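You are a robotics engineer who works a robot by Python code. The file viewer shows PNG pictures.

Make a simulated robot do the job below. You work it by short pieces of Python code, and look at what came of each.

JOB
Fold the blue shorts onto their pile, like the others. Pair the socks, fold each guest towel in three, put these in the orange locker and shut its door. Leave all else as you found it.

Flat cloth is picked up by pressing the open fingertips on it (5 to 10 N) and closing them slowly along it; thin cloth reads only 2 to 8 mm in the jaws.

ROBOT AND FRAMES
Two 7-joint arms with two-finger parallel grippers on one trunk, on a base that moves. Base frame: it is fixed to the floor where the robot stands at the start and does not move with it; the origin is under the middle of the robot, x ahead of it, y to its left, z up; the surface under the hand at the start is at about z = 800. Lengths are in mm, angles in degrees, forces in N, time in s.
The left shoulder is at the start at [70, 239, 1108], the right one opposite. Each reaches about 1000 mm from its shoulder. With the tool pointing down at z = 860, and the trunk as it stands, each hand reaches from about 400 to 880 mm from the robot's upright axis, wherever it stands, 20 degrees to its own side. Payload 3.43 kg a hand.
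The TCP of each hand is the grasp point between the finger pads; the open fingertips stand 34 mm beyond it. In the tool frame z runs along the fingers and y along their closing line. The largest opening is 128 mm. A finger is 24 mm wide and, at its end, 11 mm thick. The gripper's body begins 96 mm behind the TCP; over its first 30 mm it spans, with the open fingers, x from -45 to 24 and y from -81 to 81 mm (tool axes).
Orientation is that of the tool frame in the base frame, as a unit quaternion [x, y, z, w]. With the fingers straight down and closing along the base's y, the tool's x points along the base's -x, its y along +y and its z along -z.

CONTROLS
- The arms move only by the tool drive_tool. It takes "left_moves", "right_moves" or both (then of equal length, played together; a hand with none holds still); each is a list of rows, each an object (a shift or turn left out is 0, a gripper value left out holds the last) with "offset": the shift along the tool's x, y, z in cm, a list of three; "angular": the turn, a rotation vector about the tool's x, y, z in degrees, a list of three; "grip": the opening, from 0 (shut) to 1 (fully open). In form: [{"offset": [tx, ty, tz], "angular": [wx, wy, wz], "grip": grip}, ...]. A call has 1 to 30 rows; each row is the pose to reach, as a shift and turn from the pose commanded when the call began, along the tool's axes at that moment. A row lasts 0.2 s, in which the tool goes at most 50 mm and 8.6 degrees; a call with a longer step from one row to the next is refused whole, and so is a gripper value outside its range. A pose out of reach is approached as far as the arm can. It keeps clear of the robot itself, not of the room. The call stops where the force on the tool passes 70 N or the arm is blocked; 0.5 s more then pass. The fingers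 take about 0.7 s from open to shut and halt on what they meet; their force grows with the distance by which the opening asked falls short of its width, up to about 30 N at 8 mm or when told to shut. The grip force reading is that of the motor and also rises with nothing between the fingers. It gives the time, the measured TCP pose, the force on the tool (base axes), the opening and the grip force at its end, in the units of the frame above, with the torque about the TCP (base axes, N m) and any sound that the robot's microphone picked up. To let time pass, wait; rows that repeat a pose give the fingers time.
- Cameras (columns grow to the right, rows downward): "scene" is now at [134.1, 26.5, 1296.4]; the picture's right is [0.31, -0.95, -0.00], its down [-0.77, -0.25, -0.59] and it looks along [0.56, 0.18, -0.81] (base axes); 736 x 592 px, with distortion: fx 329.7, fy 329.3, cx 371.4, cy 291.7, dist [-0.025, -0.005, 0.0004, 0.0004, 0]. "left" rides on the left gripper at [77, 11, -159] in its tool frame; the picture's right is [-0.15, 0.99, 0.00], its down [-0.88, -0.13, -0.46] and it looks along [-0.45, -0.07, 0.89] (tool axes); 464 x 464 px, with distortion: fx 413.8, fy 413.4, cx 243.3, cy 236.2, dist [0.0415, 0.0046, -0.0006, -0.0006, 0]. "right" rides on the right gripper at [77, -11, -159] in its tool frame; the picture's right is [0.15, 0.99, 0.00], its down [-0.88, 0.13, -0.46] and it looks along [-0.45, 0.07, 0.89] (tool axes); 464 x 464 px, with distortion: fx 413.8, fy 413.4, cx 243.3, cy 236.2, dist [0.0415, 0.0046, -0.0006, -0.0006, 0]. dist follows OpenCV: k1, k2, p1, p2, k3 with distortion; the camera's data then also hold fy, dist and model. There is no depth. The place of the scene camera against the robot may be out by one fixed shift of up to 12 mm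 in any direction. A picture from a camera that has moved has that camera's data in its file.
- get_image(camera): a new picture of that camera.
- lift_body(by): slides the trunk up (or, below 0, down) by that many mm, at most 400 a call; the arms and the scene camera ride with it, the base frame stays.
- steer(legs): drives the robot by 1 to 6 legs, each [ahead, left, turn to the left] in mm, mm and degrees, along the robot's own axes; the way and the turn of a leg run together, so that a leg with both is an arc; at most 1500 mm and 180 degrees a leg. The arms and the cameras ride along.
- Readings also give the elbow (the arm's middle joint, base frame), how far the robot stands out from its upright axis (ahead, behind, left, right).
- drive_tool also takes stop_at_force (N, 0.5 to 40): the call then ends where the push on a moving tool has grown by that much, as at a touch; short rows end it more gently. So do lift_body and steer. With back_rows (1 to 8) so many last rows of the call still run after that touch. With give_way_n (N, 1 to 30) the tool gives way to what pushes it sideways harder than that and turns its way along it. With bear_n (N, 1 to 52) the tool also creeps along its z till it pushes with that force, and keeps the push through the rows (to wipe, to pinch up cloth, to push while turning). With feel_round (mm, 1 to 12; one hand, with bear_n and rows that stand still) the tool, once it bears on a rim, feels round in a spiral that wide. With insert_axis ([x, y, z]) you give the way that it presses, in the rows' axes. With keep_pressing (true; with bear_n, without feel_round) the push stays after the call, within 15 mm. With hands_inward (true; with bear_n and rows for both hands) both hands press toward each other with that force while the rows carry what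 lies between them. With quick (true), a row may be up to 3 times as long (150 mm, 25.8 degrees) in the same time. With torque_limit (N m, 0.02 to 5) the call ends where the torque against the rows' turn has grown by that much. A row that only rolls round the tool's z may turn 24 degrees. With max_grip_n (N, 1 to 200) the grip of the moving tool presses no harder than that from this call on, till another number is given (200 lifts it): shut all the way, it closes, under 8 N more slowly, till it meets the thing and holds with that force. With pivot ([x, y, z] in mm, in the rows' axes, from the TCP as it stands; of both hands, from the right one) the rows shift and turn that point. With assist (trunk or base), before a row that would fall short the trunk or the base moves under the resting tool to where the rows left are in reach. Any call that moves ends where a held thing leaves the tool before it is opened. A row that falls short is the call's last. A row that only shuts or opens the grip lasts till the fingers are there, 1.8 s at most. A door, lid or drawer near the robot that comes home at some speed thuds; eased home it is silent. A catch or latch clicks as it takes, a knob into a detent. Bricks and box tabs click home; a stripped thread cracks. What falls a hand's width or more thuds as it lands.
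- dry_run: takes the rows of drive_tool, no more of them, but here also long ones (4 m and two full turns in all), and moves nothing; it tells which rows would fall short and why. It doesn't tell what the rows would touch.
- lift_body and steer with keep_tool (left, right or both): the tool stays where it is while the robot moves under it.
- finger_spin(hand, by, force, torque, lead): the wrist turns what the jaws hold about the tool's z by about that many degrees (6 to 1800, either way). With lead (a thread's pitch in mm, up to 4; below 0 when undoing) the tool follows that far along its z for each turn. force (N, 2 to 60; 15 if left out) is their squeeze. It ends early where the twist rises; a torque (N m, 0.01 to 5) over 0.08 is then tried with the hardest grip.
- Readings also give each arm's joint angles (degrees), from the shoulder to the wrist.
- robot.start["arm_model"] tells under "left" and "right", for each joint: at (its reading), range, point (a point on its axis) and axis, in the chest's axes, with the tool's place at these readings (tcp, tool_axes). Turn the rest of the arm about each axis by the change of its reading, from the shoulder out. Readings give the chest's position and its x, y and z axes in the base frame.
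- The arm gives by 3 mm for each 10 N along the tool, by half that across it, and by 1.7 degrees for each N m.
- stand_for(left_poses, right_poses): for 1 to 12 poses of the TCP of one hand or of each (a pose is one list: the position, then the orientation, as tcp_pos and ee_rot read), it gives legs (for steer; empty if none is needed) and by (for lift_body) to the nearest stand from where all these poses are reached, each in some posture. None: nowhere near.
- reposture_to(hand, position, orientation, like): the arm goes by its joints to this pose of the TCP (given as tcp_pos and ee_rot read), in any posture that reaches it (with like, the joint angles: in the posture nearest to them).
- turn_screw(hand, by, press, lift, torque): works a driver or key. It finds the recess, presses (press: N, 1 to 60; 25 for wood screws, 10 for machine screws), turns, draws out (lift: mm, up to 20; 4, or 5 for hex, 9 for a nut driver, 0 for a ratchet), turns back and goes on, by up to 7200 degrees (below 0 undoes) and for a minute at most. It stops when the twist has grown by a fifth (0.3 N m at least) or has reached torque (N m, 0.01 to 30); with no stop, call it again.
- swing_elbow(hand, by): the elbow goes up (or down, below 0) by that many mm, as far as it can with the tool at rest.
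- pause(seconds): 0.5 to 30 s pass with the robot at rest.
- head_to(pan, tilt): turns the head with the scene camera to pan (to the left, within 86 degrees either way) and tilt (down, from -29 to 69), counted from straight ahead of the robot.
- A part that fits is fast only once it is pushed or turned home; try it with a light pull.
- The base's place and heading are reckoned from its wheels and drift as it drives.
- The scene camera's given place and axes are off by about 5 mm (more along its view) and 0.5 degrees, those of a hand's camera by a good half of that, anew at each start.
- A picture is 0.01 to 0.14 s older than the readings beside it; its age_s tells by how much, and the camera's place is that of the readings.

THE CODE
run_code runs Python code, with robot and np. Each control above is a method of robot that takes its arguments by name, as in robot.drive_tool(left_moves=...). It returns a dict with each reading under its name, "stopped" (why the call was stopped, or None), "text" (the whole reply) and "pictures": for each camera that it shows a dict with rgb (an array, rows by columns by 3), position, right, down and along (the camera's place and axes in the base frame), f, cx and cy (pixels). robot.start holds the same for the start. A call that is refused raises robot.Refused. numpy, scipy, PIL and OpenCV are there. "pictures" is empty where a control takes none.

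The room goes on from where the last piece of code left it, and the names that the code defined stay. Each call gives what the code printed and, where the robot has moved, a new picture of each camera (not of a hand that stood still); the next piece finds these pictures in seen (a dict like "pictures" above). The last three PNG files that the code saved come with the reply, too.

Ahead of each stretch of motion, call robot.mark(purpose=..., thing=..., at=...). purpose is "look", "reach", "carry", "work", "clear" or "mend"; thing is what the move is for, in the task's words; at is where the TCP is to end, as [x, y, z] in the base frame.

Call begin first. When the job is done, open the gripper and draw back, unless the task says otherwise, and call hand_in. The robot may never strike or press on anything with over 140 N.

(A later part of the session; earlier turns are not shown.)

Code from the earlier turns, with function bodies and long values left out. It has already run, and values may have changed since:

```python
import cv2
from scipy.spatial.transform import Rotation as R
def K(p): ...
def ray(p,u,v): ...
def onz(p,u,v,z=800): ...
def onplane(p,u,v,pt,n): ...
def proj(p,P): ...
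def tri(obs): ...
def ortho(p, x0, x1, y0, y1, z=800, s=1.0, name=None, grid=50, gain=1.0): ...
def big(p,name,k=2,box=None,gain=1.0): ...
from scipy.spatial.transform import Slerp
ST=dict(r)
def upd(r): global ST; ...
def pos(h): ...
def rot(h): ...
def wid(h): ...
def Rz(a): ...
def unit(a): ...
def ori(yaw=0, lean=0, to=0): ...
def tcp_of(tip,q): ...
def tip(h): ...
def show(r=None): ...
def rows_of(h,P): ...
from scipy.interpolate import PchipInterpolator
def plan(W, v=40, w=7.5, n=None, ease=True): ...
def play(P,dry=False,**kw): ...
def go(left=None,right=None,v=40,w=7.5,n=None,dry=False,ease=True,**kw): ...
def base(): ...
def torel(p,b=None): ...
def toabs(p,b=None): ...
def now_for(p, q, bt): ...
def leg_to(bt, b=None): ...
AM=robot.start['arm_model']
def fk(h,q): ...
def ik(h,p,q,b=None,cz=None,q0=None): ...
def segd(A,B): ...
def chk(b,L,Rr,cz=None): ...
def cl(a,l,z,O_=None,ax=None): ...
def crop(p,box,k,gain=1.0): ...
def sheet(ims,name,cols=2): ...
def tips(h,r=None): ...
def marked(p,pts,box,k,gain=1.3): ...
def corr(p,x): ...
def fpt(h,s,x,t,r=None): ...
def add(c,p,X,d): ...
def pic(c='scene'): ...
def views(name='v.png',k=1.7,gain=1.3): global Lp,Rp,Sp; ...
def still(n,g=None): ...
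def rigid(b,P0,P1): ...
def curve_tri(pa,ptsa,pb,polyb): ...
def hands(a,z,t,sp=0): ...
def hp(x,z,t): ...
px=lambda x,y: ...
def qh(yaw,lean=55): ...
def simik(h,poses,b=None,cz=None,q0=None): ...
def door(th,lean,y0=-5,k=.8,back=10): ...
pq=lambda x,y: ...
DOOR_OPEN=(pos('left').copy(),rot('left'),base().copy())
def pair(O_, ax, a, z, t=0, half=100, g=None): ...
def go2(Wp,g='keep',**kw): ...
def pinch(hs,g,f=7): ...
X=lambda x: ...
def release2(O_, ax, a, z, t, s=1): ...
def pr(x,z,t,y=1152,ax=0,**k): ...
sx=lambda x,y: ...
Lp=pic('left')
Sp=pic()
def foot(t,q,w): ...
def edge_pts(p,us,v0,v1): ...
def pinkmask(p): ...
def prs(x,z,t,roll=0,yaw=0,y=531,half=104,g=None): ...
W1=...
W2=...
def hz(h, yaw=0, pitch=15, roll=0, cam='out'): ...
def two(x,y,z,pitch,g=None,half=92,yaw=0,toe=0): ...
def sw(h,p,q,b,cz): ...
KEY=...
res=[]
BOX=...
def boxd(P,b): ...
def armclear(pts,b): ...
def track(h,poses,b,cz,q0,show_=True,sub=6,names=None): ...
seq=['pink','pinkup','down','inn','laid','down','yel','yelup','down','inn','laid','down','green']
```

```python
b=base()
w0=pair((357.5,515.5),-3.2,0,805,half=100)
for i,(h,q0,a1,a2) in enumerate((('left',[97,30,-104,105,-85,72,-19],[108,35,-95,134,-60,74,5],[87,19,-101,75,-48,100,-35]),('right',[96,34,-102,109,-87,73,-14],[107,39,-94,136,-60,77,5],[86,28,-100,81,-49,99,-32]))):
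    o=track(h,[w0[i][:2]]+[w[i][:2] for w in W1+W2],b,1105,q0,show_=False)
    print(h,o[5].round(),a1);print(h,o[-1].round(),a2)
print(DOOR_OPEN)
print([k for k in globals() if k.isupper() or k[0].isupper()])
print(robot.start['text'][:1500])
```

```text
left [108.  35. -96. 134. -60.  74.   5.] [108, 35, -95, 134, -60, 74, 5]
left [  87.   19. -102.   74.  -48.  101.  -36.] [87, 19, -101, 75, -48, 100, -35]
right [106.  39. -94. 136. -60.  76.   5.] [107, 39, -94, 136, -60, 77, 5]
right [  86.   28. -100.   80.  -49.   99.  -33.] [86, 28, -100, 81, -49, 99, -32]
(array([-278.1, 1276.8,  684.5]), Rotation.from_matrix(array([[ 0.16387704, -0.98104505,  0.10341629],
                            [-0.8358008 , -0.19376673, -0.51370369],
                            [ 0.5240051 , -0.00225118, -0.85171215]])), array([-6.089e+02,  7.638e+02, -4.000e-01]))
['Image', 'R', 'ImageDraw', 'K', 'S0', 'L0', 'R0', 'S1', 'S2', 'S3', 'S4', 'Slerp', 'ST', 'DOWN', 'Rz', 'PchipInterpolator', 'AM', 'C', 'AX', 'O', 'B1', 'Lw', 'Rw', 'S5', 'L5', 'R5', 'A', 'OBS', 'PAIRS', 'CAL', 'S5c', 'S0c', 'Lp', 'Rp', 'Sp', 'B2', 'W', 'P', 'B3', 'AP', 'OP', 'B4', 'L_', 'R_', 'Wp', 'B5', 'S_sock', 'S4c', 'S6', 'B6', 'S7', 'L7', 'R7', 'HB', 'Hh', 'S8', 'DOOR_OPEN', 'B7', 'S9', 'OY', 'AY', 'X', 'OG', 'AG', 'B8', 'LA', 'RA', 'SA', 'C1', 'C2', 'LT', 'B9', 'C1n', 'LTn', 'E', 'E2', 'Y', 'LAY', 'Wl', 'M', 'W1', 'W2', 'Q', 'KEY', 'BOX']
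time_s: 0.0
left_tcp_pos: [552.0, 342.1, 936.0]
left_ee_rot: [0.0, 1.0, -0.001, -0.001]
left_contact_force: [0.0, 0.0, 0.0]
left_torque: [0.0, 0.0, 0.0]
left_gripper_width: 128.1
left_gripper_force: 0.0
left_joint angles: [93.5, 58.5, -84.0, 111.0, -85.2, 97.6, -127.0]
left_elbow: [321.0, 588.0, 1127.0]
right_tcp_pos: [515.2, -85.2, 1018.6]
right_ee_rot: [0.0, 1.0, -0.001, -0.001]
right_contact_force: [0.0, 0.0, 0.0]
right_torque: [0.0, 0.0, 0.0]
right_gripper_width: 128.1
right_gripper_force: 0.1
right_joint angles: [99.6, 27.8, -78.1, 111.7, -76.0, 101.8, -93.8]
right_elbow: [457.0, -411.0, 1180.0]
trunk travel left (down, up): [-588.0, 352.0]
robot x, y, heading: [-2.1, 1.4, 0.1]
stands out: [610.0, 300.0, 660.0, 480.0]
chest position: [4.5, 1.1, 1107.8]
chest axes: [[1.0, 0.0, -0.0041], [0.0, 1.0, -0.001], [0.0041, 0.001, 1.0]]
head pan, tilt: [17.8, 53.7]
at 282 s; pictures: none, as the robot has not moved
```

```python
import time
def ikf(h,p,q,b,cz,q0,it=3):
    # fast least-norm step
    m=AM[h];pl=torel(p,b)-[9,0,cz+3];ql=Rz(-b[2])*q;x=np.array(q0,float)
    P0=np.array(m['point']+[m['tcp']],float);A0=np.array(m['axis'],float);A0/=np.linalg.norm(A0,axis=1)[:,None];Q0=np.array(m['tool_axes']).T;at=np.array(m['at']);Ql=ql.as_matrix()
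    for k in range(it+1):
        pts=P0.copy();ax=A0.copy();Q=Q0
        for i in range(7):
            T=cv2.Rodrigues(ax[i]*np.radians(x[i]-at[i]))[0]
            pts[i+1:]=(pts[i+1:]-pts[i])@T.T+pts[i];ax[i+1:]=ax[i+1:]@T.T;Q=T@Q
        e=np.r_[pl-pts[7],cv2.Rodrigues(Ql@Q.T)[0].ravel()*300]
        if k==it: break
        J=np.vstack([np.cross(ax,pts[7]-pts[:7]).T,ax.T*300])
        d=J.T@np.linalg.solve(J@J.T+25*np.eye(6),e);n=np.abs(d).max()
        x+=np.degrees(d*min(1,.4/n))
    return x,np.linalg.norm(e),pts+[9,0,cz+3]
RG=np.array(AM['left']['range'])
def toabsN(P,b):
    c,s=np.cos(np.radians(b[2])),np.sin(np.radians(b[2]));return P@np.array([[c,s,0],[-s,c,0],[0,0,1]])+[b[0],b[1],0]
def clr(pts,b,keys=('door','table')):
    A=toabsN(pts,b);zt=(A[7]-A[6])/np.linalg.norm(A[7]-A[6])
    S=np.vstack([np.linspace(A[2],A[3],10),np.linspace(A[3],A[4],4),np.linspace(A[4],A[5],10),np.linspace(A[5],A[7]-150*zt,5)]);rr=np.r_[[62]*14,[55]*15]
    return min((boxd(S,BOX[k])-rr).min() for k in keys)
def run(h,poses,b,cz,q0,sub=4,verbose=False,names=None):
    x=np.array(q0,float);x,e,pts=ikf(h,*poses[0],b,cz,x,12);E=e;Cm=clr(pts,b);Jm=np.minimum(x-RG[:,0],RG[:,1]-x).min();out=[x]
    if verbose: print('  ',h,names and names[0],round(e,1),x.round().astype(int).tolist(),'el',toabsN(pts,b)[3].round(),'clr',round(Cm))
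    for i in range(1,len(poses)):
        (p0,q0_),(p1,q1)=poses[i-1],poses[i];S=Slerp([0,1],R.concatenate([q0_,q1]));c=1e9
        for f in np.linspace(0,1,sub+1)[1:]:
            x,e,pts=ikf(h,p0+(p1-p0)*f,S(f),b,cz,x);E=max(E,e);c=min(c,clr(pts,b));Jm=min(Jm,np.minimum(x-RG[:,0],RG[:,1]-x).min())
        Cm=min(Cm,c);out.append(x)
        if verbose: print('  ',h,names and names[i],round(e,1),x.round().astype(int).tolist(),'el',toabsN(pts,b)[3].round(),'clr',round(c))
    return E,Cm,Jm,out
YC=872
KEY=dict(pink=two(192,510,806,22),pinkup=two(140,510,880,15),pinkout=two(130,700,860,12),yel=two(195,868,806,22),yelup=two(140,868,880,15),green=two(200,1152,806,30),greenup=two(145,1152,900,25),down=two(150,YC,650,6),inn=two(370,YC,608,6),laid=two(264,YC,500,18))
seq=['pink','pinkup','pinkout','down','inn','laid','down','yel','yelup','down']
seqg=seq+['yelup','green','greenup','yelup','down']
Q0=[[70,25,-85,115,-5,-75,0],[95,25,-95,115,15,-75,0],[120,25,-105,115,35,-75,0],[140,25,-115,115,55,-75,0]]
t0=time.time();res=[]
for cz in(1105,1025):
 for bx in(-560,-520,-480):
  for by in(660,720,780,840):
   for hd in(0,10):
    b=(bx,by,hd);d=np.array([[sw(h,KEY[k][i][0],KEY[k][i][1],b,cz) for i,h in enumerate(('left','right'))] for k in seq])
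    if d.min()<320 or d.max()>758: continue
    row=[]
    for i,h in enumerate(('left','right')):
        best=None
        for k,q0 in enumerate(Q0):
            E_,C_,J_,_=run(h,[KEY[s][i][:2] for s in seq],b,cz,q0,sub=3)
            sc=min(C_/8,J_)-(100 if E_>3 else 0)
            if best is None or sc>best[0]: best=(round(sc,1),k,round(C_),round(J_))
        row.append(best)
    res.append((min(row[0][0],row[1][0]),b,cz,row,round(d.max())))
res.sort(key=lambda r:-r[0]);print(time.time()-t0)
for r_ in res[:14]: print(r_)
```

```text
2.823744773864746
(np.float64(4.2), (-520, 840, 0), 1105, [(np.float64(4.2), 1, 34, 5), (np.float64(9.5), 2, 86, 10)], 745)
(np.float64(3.9), (-560, 660, 10), 1025, [(np.float64(8.4), 2, 67, 10), (np.float64(3.9), 3, 86, 4)], 755)
(np.float64(3.7), (-560, 720, 10), 1025, [(np.float64(7.9), 2, 65, 8), (np.float64(3.7), 1, 86, 4)], 742)
(np.float64(3.5), (-560, 840, 0), 1025, [(np.float64(3.5), 2, 61, 3), (np.float64(10.0), 3, 86, 10)], 728)
(np.float64(3.2), (-560, 780, 0), 1025, [(np.float64(3.2), 2, 69, 3), (np.float64(10.2), 0, 86, 10)], 745)
(np.float64(2.8), (-520, 720, 10), 1105, [(np.float64(5.2), 1, 42, 13), (np.float64(2.8), 0, 86, 3)], 756)
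(np.float64(2.4), (-520, 720, 0), 1025, [(np.float64(2.4), 1, 20, 4), (np.float64(3.7), 3, 86, 4)], 737)
(np.float64(1.9), (-560, 780, 10), 1025, [(np.float64(1.9), 2, 62, 2), (np.float64(3.5), 0, 86, 3)], 745)
(np.float64(1.5), (-520, 780, 0), 1025, [(np.float64(1.5), 1, 12, 3), (np.float64(3.5), 3, 86, 4)], 714)
(np.float64(1.1), (-480, 720, 0), 1105, [(np.float64(1.1), 0, 9, 1), (np.float64(2.9), 0, 86, 3)], 755)
(np.float64(0.7), (-520, 840, 0), 1025, [(np.float64(0.7), 1, 5, 3), (np.float64(3.5), 0, 86, 3)], 697)
(np.float64(-0.9), (-480, 780, 0), 1105, [(np.float64(-0.9), 0, -7, 1), (np.float64(3.3), 0, 86, 3)], 733)
(np.float64(-2.0), (-480, 840, 0), 1105, [(np.float64(-2.0), 1, 36, -2), (np.float64(3.7), 2, 86, 4)], 716)
(np.float64(-4.5), (-560, 840, 10), 1025, [(np.float64(-4.5), 1, -1, -4), (np.float64(3.4), 0, 86, 3)], 752)
at 282 s; pictures: none, as the robot has not moved
```

```python
KEY.update(pinkup=two(150,510,890,28),pinkout=two(135,700,860,24),yelup=two(150,868,890,28),greenup=two(150,1152,900,32),down=two(160,YC,650,10),mid=two(125,YC,800,20))
seqg=['pink','pinkup','pinkout','down','inn','laid','down','yel','yelup','mid','down','inn','laid','down','yel','green','greenup','yelup','mid','down','inn','laid']
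Q0=[[70,25,-85,115,-5,-75,0],[95,25,-95,115,15,-75,0],[108,25,-100,115,25,-75,0],[120,25,-105,115,35,-75,0],[140,25,-115,115,55,-75,0]]
t0=time.time();res=[]
for cz in(1105,1065,1025,985):
 for bx in(-580,-550,-520,-490):
  for by in(700,740,780,820,860):
   for hd in(0,5,10,15):
    b=(bx,by,hd);d=np.array([[sw(h,KEY[k][i][0],KEY[k][i][1],b,cz) for i,h in enumerate(('left','right'))] for k in seqg])
    if d.min()<330 or d.max()>755: continue
    row=[]
    for i,h in enumerate(('left','right')):
        best=None
        for k,q0 in enumerate(Q0):
            E_,C_,J_,_=run(h,[KEY[s][i][:2] for s in seqg],b,cz,q0,sub=2)
            sc=min(C_/8,J_)-(100 if E_>3 else 0)
            if best is None or sc>best[0]: best=(round(float(sc),1),k,round(C_),round(J_))
        row.append(best)
    res.append((min(row[0][0],row[1][0]),b,cz,row,round(d.max())))
res.sort(key=lambda r:-r[0]);print(time.time()-t0)
for r_ in res[:14]: print(r_)
_,b,cz,row,_=res[0]
for i,h in enumerate(('left','right')): run(h,[KEY[s][i][:2] for s in seqg],b,cz,Q0[row[i][1]],verbose=True,names=seqg)
```

```text
code94:15: RuntimeWarning: divide by zero encountered in scalar divide
  x+=np.degrees(d*min(1,.4/n))
37.39473032951355
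(4.0, (-550, 780, 5), 1065, [(4.0, 2, 32, 8), (7.5, 1, 86, 8)], 742)
(3.9, (-550, 820, 0), 1065, [(3.9, 2, 31, 8), (7.3, 1, 86, 7)], 748)
(3.6, (-520, 860, 0), 1065, [(3.6, 2, 29, 4), (6.4, 3, 86, 6)], 715)
(3.4, (-550, 860, 0), 1065, [(3.4, 2, 28, 3), (10.7, 3, 86, 11)], 738)
(3.2, (-550, 820, 5), 1065, [(3.2, 2, 28, 3), (8.1, 1, 86, 8)], 745)
(3.0, (-520, 860, 0), 1105, [(3.0, 2, 44, 3), (8.8, 1, 86, 9)], 740)
(2.9, (-520, 820, 5), 1105, [(2.9, 2, 45, 3), (5.5, 3, 86, 6)], 746)
(2.7, (-520, 780, 5), 1105, [(2.7, 1, 22, 10), (6.1, 1, 86, 6)], 744)
(2.7, (-520, 820, 0), 1105, [(2.7, 1, 22, 10), (7.6, 1, 86, 8)], 750)
(2.7, (-490, 820, 0), 1105, [(2.7, 1, 22, 5), (4.2, 1, 86, 4)], 728)
(2.4, (-520, 820, 0), 1065, [(2.4, 2, 33, 2), (6.6, 1, 86, 7)], 725)
(2.2, (-550, 740, 10), 1025, [(2.2, 2, 18, 7), (4.4, 1, 86, 4)], 734)
(2.1, (-490, 860, 0), 1105, [(2.1, 1, 17, 4), (4.0, 1, 86, 4)], 718)
(2.1, (-520, 820, 0), 1025, [(2.1, 2, 17, 6), (5.0, 3, 86, 5)], 702)
   left pink 0.0 [82, -14, -107, 80, 17, -85, 16] el [ -83.  925. 1005.] clr 133
   left pinkup 0.0 [90, -12, -98, 90, 29, -93, 11] el [ -76.  937. 1064.] clr 152
   left pinkout 0.0 [89, 12, -106, 117, 18, -95, 17] el [ -77. 1118. 1054.] clr 209
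   left down 0.0 [70, 26, -126, 101, -26, -82, 37] el [-145. 1219.  916.] clr 37
   left inn 0.0 [63, 6, -124, 41, -32, -48, 57] el [-123. 1076.  863.] clr 44
   left laid 0.0 [60, 12, -125, 58, -25, -53, 48] el [-146. 1121.  841.] clr 57
   left down 0.0 [69, 26, -126, 101, -26, -82, 36] el [-147. 1220.  914.] clr 34
   left yel 0.0 [91, 31, -119, 115, 5, -73, 22] el [-132. 1252. 1060.] clr 62
   left yelup 0.0 [102, 34, -115, 125, 23, -76, 16] el [-151. 1270. 1136.] clr 150
   left mid 0.0 [89, 33, -122, 126, -2, -85, 25] el [-142. 1265. 1045.] clr 160
   left down 0.0 [70, 26, -127, 101, -26, -82, 37] el [-144. 1217.  918.] clr 39
   left inn 0.0 [64, 6, -124, 41, -31, -48, 57] el [-123. 1075.  864.] clr 46
   left laid 0.0 [60, 12, -126, 58, -24, -53, 49] el [-145. 1120.  842.] clr 59
   left down 0.0 [70, 26, -126, 101, -26, -82, 37] el [-145. 1219.  916.] clr 36
   left yel 0.0 [91, 31, -119, 115, 5, -73, 22] el [-131. 1250. 1063.] clr 64
   left green 0.0 [104, 59, -131, 104, 11, -32, 9] el [-286. 1396. 1107.] clr 70
   left greenup 0.0 [125, 63, -141, 115, 30, -35, -5] el [-343. 1412. 1172.] clr 95
   left yelup 0.0 [109, 31, -123, 125, 23, -73, 23] el [-149. 1252. 1176.] clr 170
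   left mid 0.0 [94, 29, -129, 126, 0, -85, 32] el [-128. 1245. 1080.] clr 183
   left down 0.0 [75, 22, -134, 101, -23, -85, 43] el [-125. 1197.  941.] clr 61
   left inn 0.0 [66, 5, -132, 41, -27, -49, 60] el [-117. 1068.  873.] clr 66
   left laid 0.0 [63, 10, -133, 58, -21, -55, 53] el [-134. 1108.  855.] clr 73
   right pink 0.0 [80, 71, -105, 120, -3, -54, 9] el [-253.  170. 1029.] clr 133
   right pinkup 0.0 [93, 77, -104, 130, 22, -59, -8] el [-289.  151. 1068.] clr 152
   right pinkout 0.0 [85, 48, -104, 135, 10, -89, 10] el [-123.  276. 1035.] clr 209
   right down 0.0 [61, 17, -113, 97, -22, -93, 26] el [-88. 481. 854.] clr 166
   right inn 0.0 [60, 2, -112, 40, -26, -56, 42] el [-93. 595. 842.] clr 86
   right laid 0.0 [54, 7, -112, 55, -19, -62, 36] el [-114.  557.  807.] clr 107
   right down 0.0 [60, 17, -113, 97, -22, -93, 25] el [-89. 480. 853.] clr 164
   right yel 0.0 [76, 23, -100, 112, 6, -92, 11] el [-50. 444. 969.] clr 129
   right yelup 0.0 [83, 24, -92, 122, 22, -102, 7] el [ -41.  441. 1023.] clr 150
   right mid 0.0 [74, 21, -104, 122, 1, -104, 14] el [-51. 456. 952.] clr 195
   right down 0.0 [62, 17, -115, 97, -21, -94, 27] el [-84. 485. 860.] clr 172
   right inn 0.0 [60, 2, -114, 40, -24, -56, 43] el [-92. 596. 844.] clr 86
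   right laid 0.0 [55, 6, -114, 55, -18, -62, 37] el [-112.  559.  810.] clr 107
   right down 0.0 [62, 17, -114, 97, -21, -94, 27] el [-85. 484. 859.] clr 164
   right yel 0.0 [78, 23, -101, 112, 6, -92, 12] el [-48. 445. 977.] clr 129
   right green 0.0 [77, -15, -95, 67, 19, -86, 4] el [-75. 726. 980.] clr 127
   right greenup 0.0 [84, -15, -88, 78, 26, -98, 2] el [ -64.  722. 1032.] clr 150
   right yelup 0.0 [83, 24, -91, 122, 21, -102, 6] el [ -41.  441. 1019.] clr 216
   right mid 0.0 [74, 21, -103, 122, 0, -104, 14] el [-53. 455. 949.] clr 195
   right down 0.0 [61, 17, -114, 97, -21, -94, 27] el [-86. 483. 858.] clr 172
   right inn 0.0 [60, 2, -113, 40, -25, -56, 42] el [-92. 596. 843.] clr 86
   right laid 0.0 [54, 7, -113, 55, -19, -62, 36] el [-113.  558.  809.] clr 107
at 282 s; pictures: none, as the robot has not moved
```

```python
def plan_from(S,W,v=40,w=7.5,ease=(True,True)):
    # like plan, from given start poses S={hand:(p,q,g)}
    H=list(W);m=len(W[H[0]]);Kp={h:[S[h]]+list(W[h]) for h in H}
    seg=np.array([max(max(np.linalg.norm(np.array(Kp[h][i+1][0])-Kp[h][i][0])/v,np.degrees((Kp[h][i][1].inv()*Kp[h][i+1][1]).magnitude())/w) for h in H) for i in range(m)])+1e-3
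    T=np.r_[0,np.cumsum(seg)];N=max(2,int(np.ceil(T[-1]))+sum(ease))
    while True:
        wts=np.ones(N)
        if N>=4:
            if ease[0]: wts[0]=.35;wts[1]=.8
            if ease[1]: wts[-1]=.35;wts[-2]=.8
        t=np.clip(np.cumsum(wts)/wts.sum()*T[-1],0,T[-1]);out={};ok=True
        for h in H:
            pp=PchipInterpolator(T,np.array([k[0] for k in Kp[h]],float))(t);qq=Slerp(T,R.concatenate([k[1] for k in Kp[h]]))(t)
            gs=[k[2] for k in Kp[h]]
            if any(g is not None for g in gs[1:]):
                if gs[0] is None: gs[0]=wid(h)
                for i in range(1,len(gs)):
                    if gs[i] is None: gs[i]=gs[i-1]
                gg=np.interp(t,T,gs)
            else: gg=[None]*N
            out[h]=[(pp[i],qq[i],gg[i]) for i in range(N)]
            a=np.vstack([S[h][0],pp]);qa=R.concatenate([S[h][1],qq])
            if np.linalg.norm(np.diff(a,axis=0),axis=1).max()>49 or np.degrees((qa[:-1].inv()*qa[1:]).magnitude()).max()>8.4: ok=False
        if ok: return out
        N+=1
def extend(P,W,**kw):
    Q_=plan_from({h:P[h][-1] for h in P},W,**kw)
    return {h:P[h]+Q_[h] for h in P}
P={'left':[],'right':[]}
for da,dz,g in[(3,1,None),(4,4,16),(5,6,20),(12,11,20),(26,22,22),(42,38,26)]:
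    L_,R_=pair((282,506),-3,da,820+dz,-47);P['left'].append((L_[0],L_[1],g));P['right'].append((R_[0],R_[1],g))
BS=(-31,178,-40)
qS=ori(-25+90,0,0);print('camera side',qS.apply([1,0,0]).round(2))
pL,qL=now_for(tcp_of([655,-178,925],qS),qS,BS);print(pL,qL.apply([1,0,0]))
Rk=pr(330,940,-25,y=470)[1]
P=extend(P,dict(left=[(pL,qL,72)],right=[(Rk[0],Rk[1],50)]),ease=(False,True))
print(len(P['left']));play(P,dry=True)
run('left',[(pos('left'),rot('left')),(pL,qL)],base(),1105,ST['left_joint angles'],verbose=True);print(leg_to(BS))
```

```text
camera side [-0.42 -0.91  0.  ]
[535.89502489 698.57014254 959.        ] [ 0.25206936 -0.96770917  0.        ]
14
every row is in reach
   left None 0.0 [86, 19, -102, 74, -48, 100, -35] el [ 272.  880. 1078.] clr 87
   left None 0.0 [104, 21, -105, 63, -74, 88, -35] el [ 259.  893. 1200.] clr 137
[306.5, -275.9, -39.6]
at 282 s; pictures: scene
```

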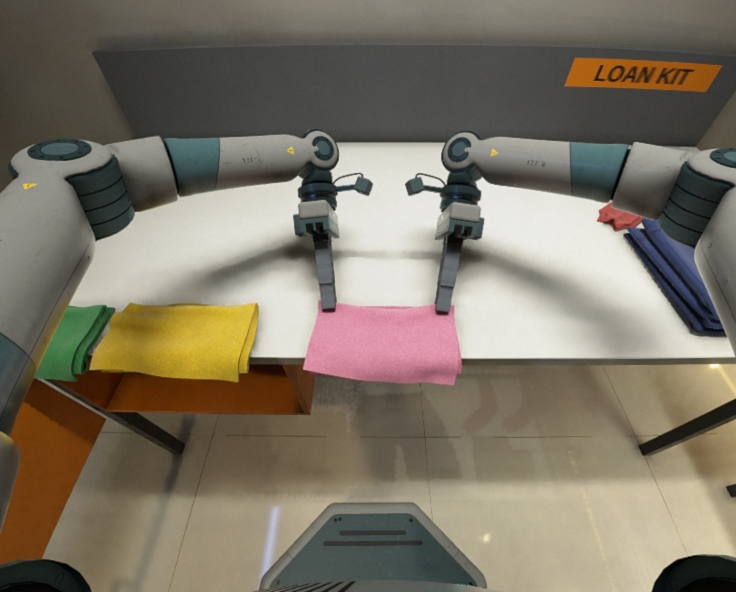

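```python
robot.mark(purpose='clear',thing='pink guest towel',at=pL.tolist())
play(P);show()
S10=pic();ortho(S10,100,450,300,1050,z=808,s=1.6,name='o.png',gain=1.1)
robot.mark(purpose='reach',thing='socks',at=[655,-178,959])
r=upd(robot.steer(legs=[leg_to(BS)]))
show();views();ortho(Sp,450,960,-330,120,z=806,s=2,name='o2.png',gain=1.1)
```

```text
t 285.5 stopped None base [-219.6, 535.6, -0.4] chest z 1105.0
  left tcp [537.0, 697.9, 958.8] tip [536.9 698.1 924.8] z [-0.    0.01 -1.  ] F [0.3, 0.0, 0.3] w 72.4 0.1 q [105, 20, -105, 63, -73, 88, -35] el [256.0, 892.0, 1202.0]
  right tcp [345.6, 365.9, 970.7] tip [331.3 370.2 940.2] z [-0.42  0.13 -0.9 ] F [0.7, -0.4, -1.3] w 50.4 0.1 q [101, 34, -96, 89, -56, 99, -32] el [216.0, 82.0, 1176.0]
  > left joints allow a turn about the tool's z of: [130.0, -220.0]
  > right joints allow a turn about the tool's z of: [230.0, -140.0]
t 288.5 stopped None base [-31.5, 178.4, -40.2] chest z 1105.0
  left tcp [653.7, -183.0, 958.0] tip [ 653.6 -182.8  924. ] z [-0.    0.01 -1.  ] F [0.4, -0.3, 0.2] w 72.4 0.0 q [105, 20, -105, 63, -73, 88, -35] el [563.0, 147.0, 1202.0]
  right tcp [294.1, -314.2, 970.0] tip [ 285.8 -301.8  939.4] z [-0.24  0.36 -0.9 ] F [0.2, -0.6, -1.0] w 50.4 0.0 q [102, 34, -96, 89, -56, 99, -32] el [14.0, -448.0, 1177.0]
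at 288 s; pictures: scene, right, left, o.png, v.png, o2.png
```

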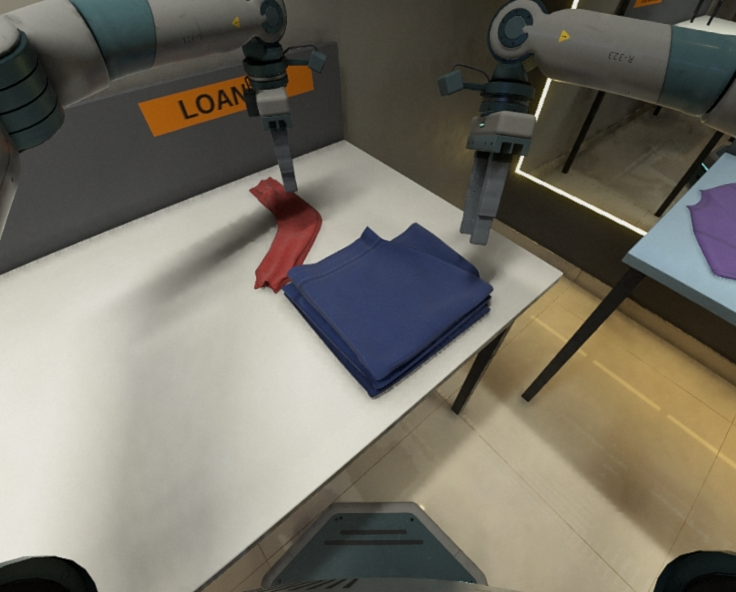

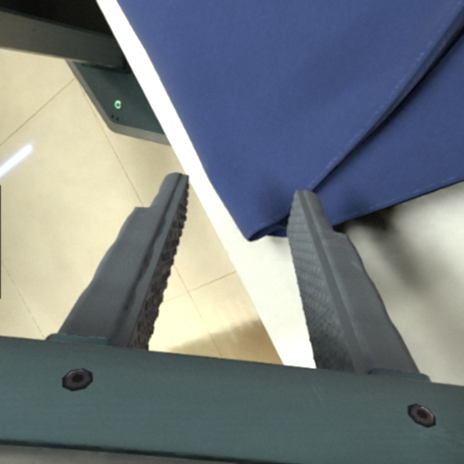

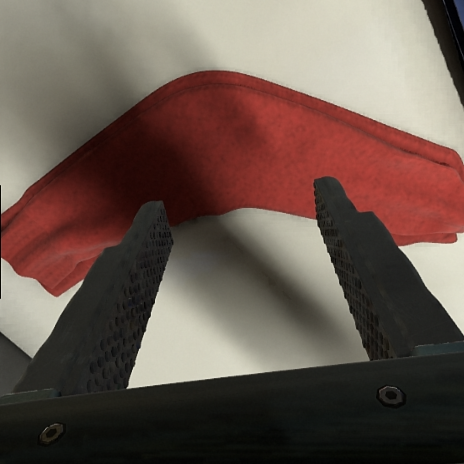

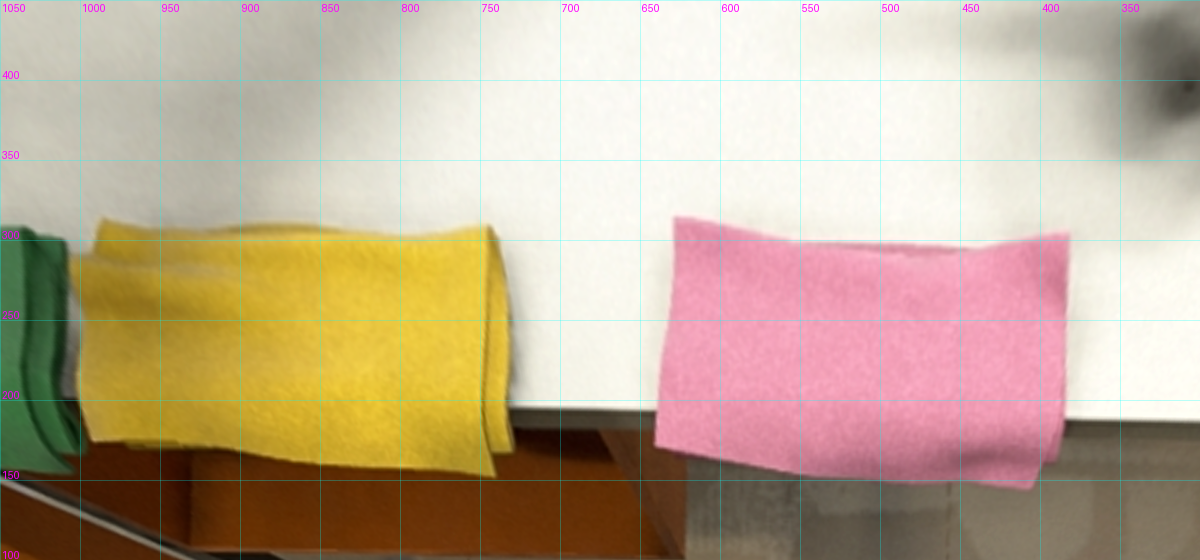

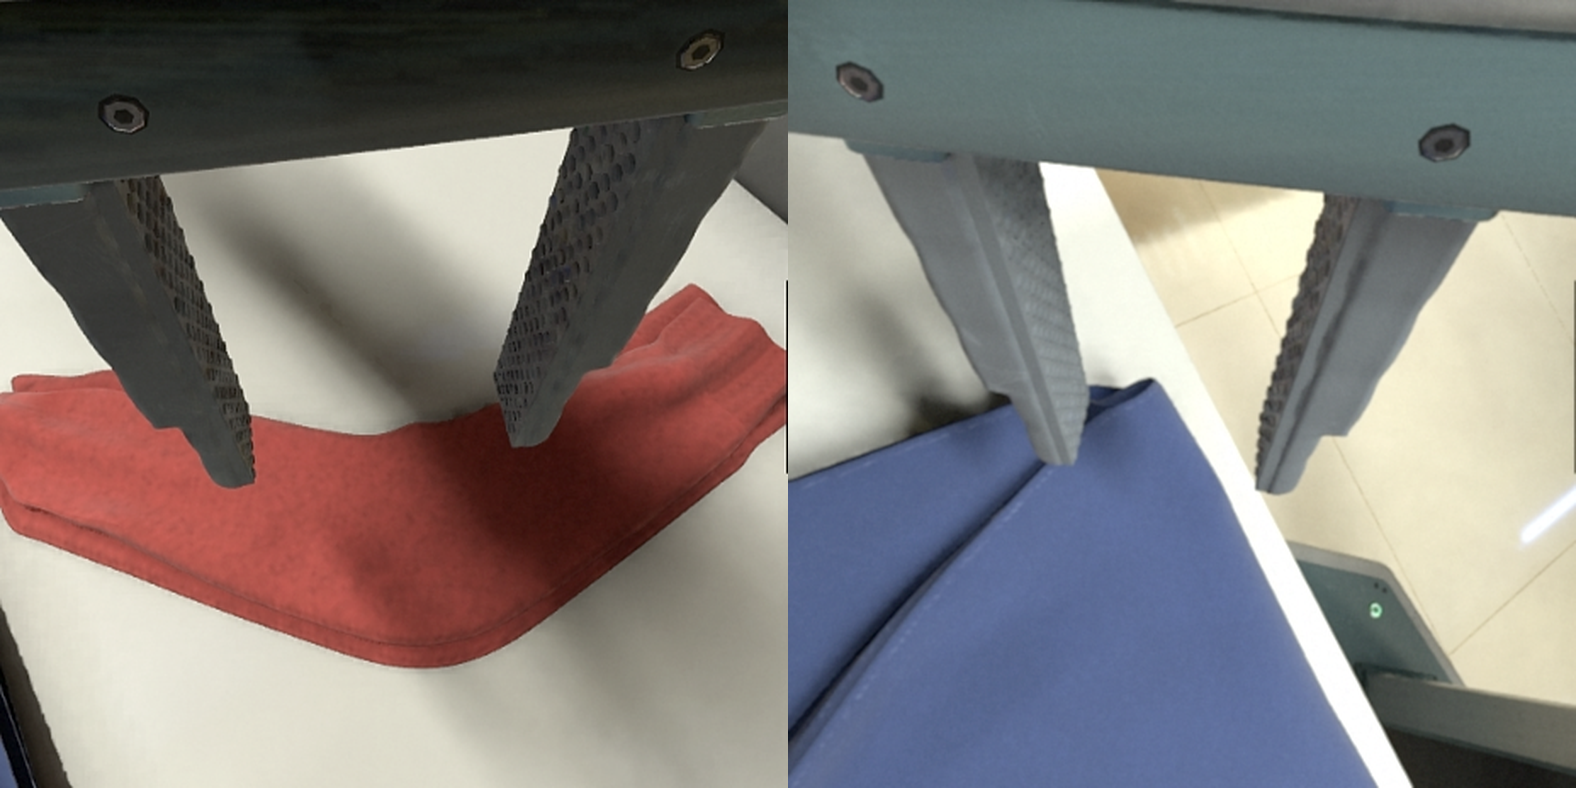

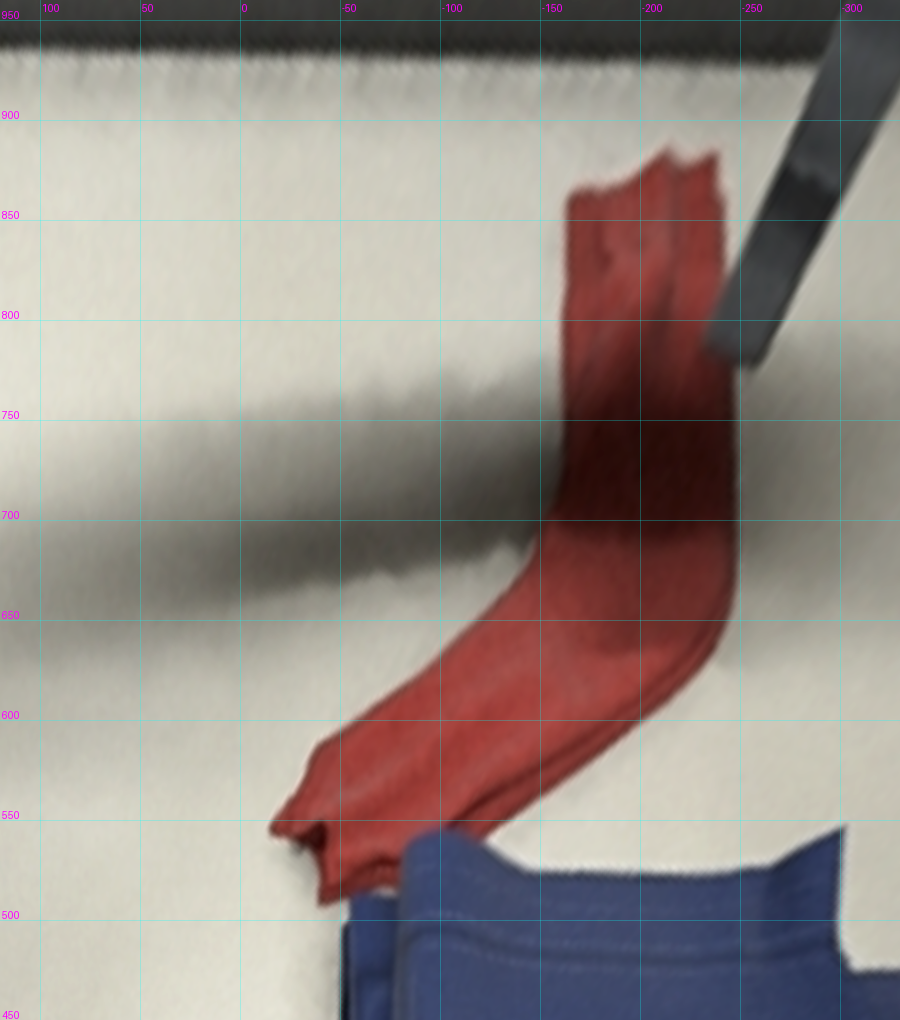

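```python
ortho(Lp,480,920,-320,20,z=808,s=2.2,name='o.png',gain=1.6,grid=25)
big(Sp,'s.png',3,box=(230,150,520,410),gain=1.3)
```

```text
at 288 s; pictures: o.png, s.png
```

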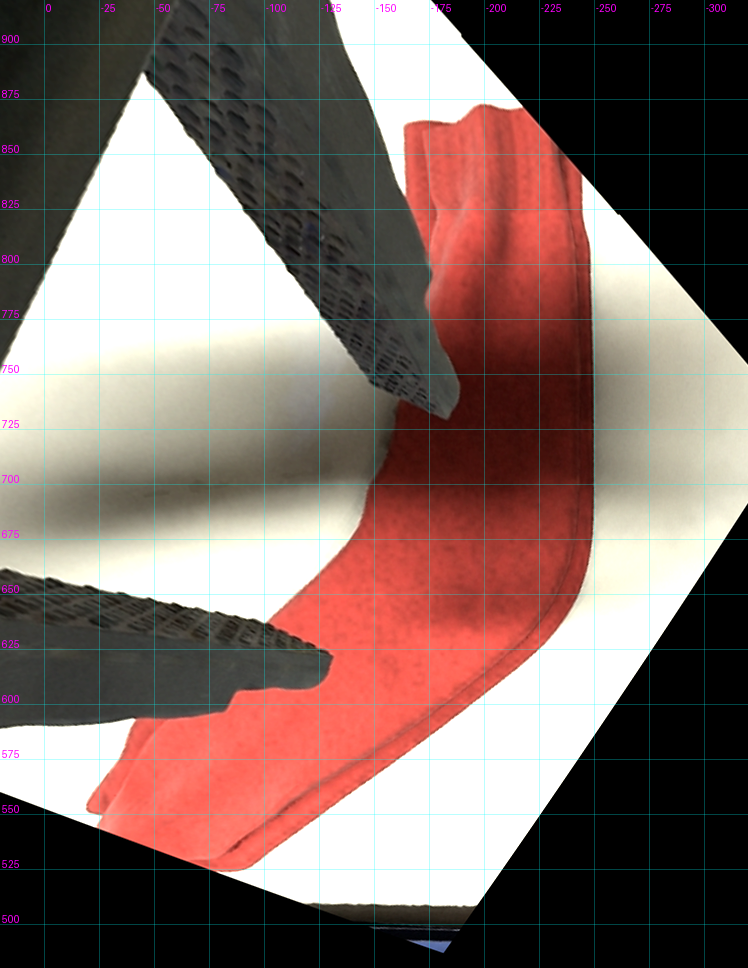

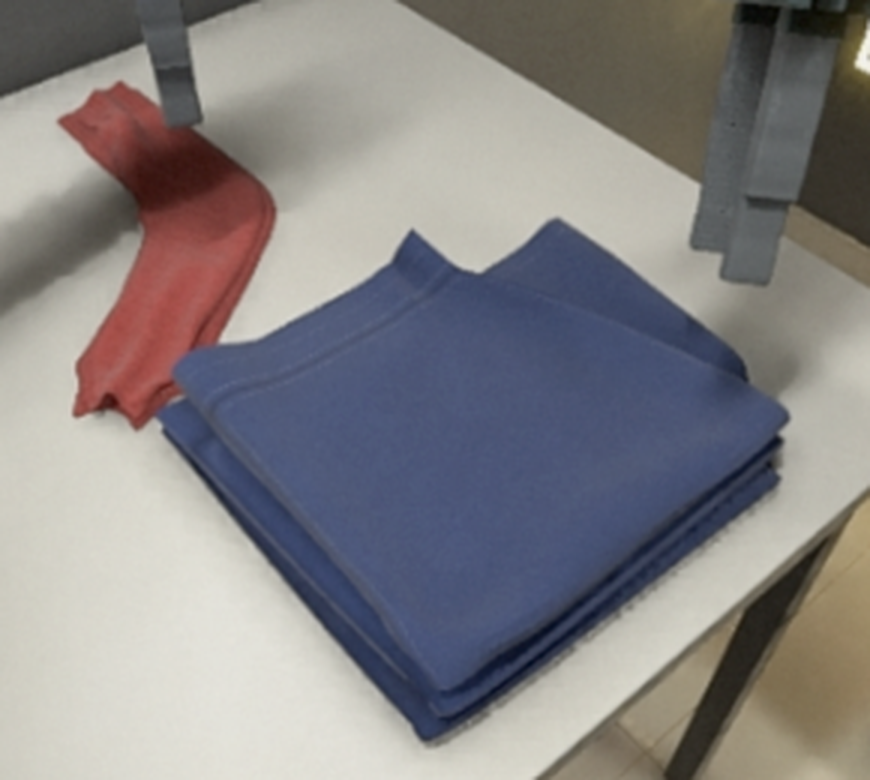

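```python
qS=ori(-27+90,0,0);pS=tcp_of([666,-187,817],qS)
robot.mark(purpose='reach',thing='socks',at=pS.tolist())
go(left=[(pS,qS,72)],v=30)
upd(robot.drive_tool(left_moves=still(5),bear_n=9));show()
r=pinch(('left',),[58,44,30,16,0],f=9)
Lp=pic('left');Sp=pic();sheet([crop(Lp,(0,0,464,464),1.8,1.4),crop(Sp,(220,130,400,310),4.6,1.3)],'v.png')
```

```text
t 291.6 stopped None base [-31.5, 178.5, -40.2] chest z 1105.1
  left tcp [666.2, -185.9, 838.8] tip [ 666.1 -185.9  804.8] z [-0. -0. -1.] F [0.5, 0.2, 5.0] w 71.4 0.0 q [95, 20, -107, 61, -78, 79, -38] el [570.0, 138.0, 1133.0]
  right tcp [293.9, -313.0, 970.8] tip [ 285.6 -300.7  940.2] z [-0.24  0.36 -0.9 ] F [0.2, -0.2, -1.1] w 50.4 0.0 q [102, 34, -96, 89, -56, 99, -32] el [14.0, -448.0, 1177.0]
  > left joints allow a turn about the tool's z of: [130.0, -210.0]
t 294.8 stopped None base [-31.5, 178.5, -40.2] chest z 1105.1
  left tcp [666.5, -186.3, 838.5] tip [ 666.4 -186.4  804.5] z [-0. -0. -1.] F [-0.4, -0.2, 8.8] w 8.8 27.7 q [95, 20, -106, 61, -78, 79, -38] el [570.0, 139.0, 1132.0]
  right tcp [293.8, -313.2, 970.7] tip [ 285.5 -300.9  940.1] z [-0.24  0.36 -0.9 ] F [0.3, -0.5, -1.0] w 50.4 0.0 q [102, 34, -96, 89, -56, 99, -32] el [14.0, -448.0, 1177.0]
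  > left joints allow a turn about the tool's z of: [130.0, -210.0]
at 295 s; pictures: scene, left, v.png
```

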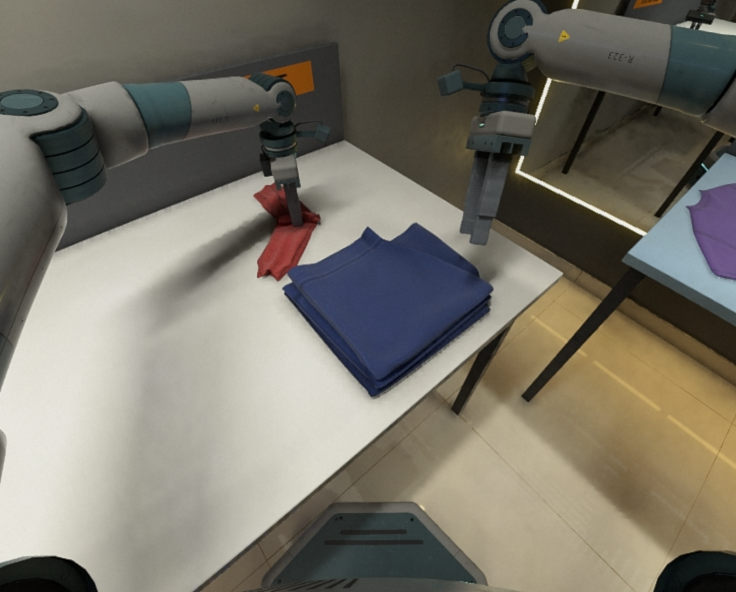

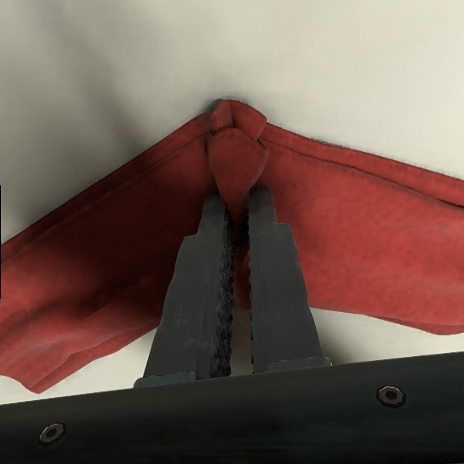

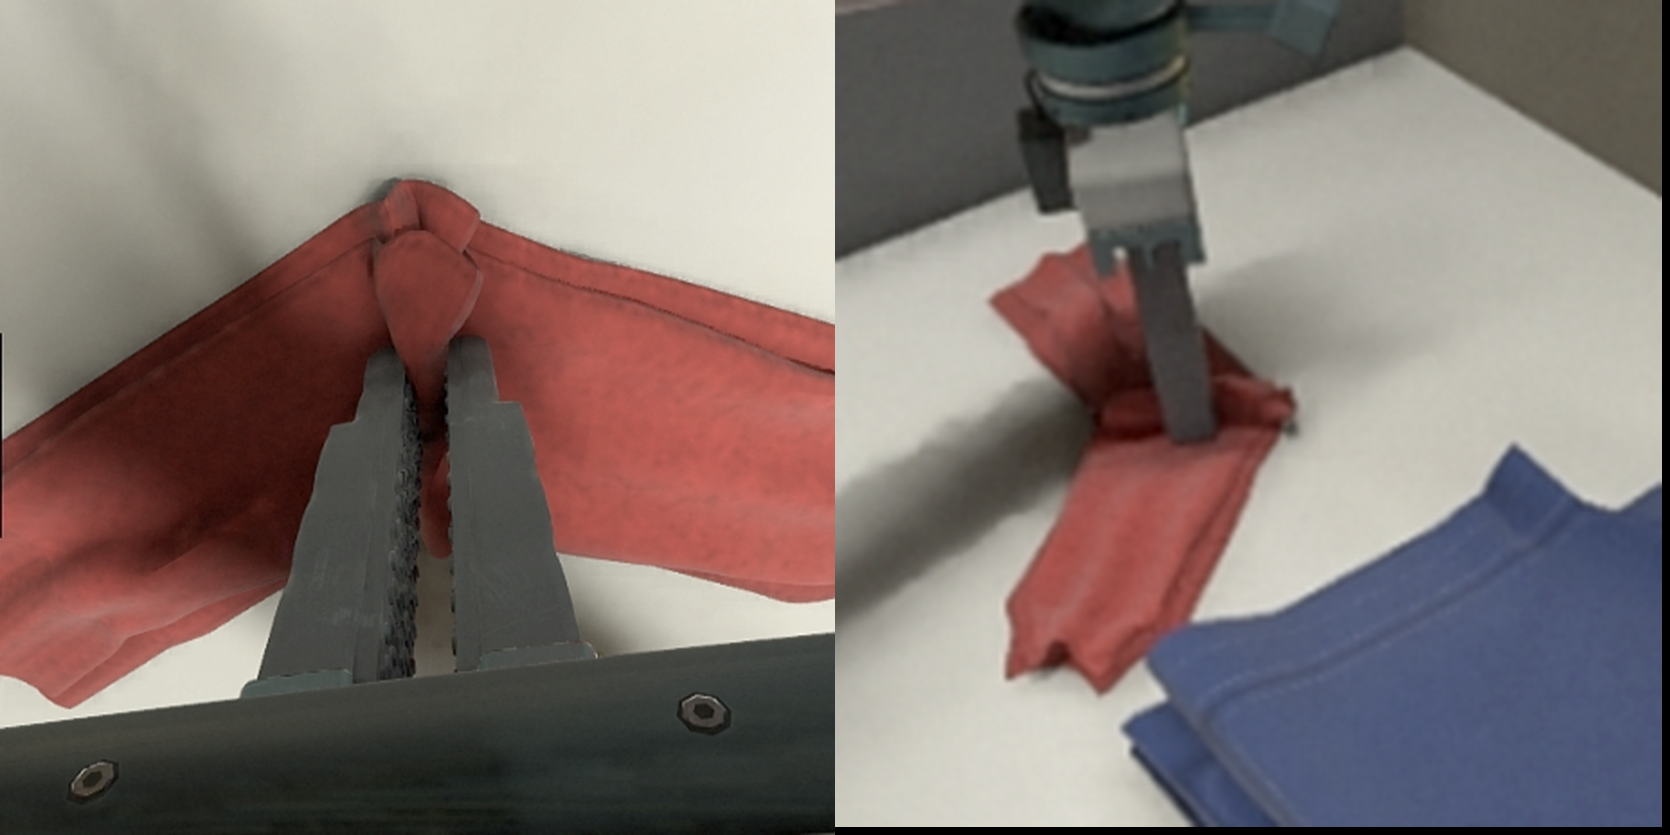

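```python
qU=ori(-27+90,10,-27);pU=tcp_of([672,-160,1040],qU)
W=[(tcp_of([668,-183,880],qS),qS,0),(pU,qU,0)]
go(left=W,v=30,dry=True)
robot.mark(purpose='carry',thing='socks',at=pU.tolist())
go(left=W,v=28);show()
Lp=pic('left');Sp=pic();sheet([crop(Lp,(0,0,464,464),1.8,1.4),crop(Sp,(160,40,400,280),3.5,1.3)],'v.png')
```

```text
every row is in reach
t 297.7 stopped None base [-31.5, 178.5, -40.2] chest z 1104.7
  left tcp [665.7, -157.5, 1069.5] tip [ 671.1 -159.9 1036. ] z [ 0.16 -0.07 -0.98] F [0.5, 0.0, 0.1] w 8.4 30.5 q [114, 25, -103, 70, -77, 90, -33] el [559.0, 193.1, 1264.0]
  right tcp [294.4, -313.1, 970.6] tip [ 286.1 -300.8  940. ] z [-0.24  0.36 -0.9 ] F [-0.2, -0.9, -0.8] w 50.4 0.1 q [102, 34, -96, 89, -56, 99, -32] el [14.0, -448.0, 1177.0]
  > left joints allow a turn about the tool's z of: [140.0, -210.0]
at 299 s; pictures: scene, left, v.png
```

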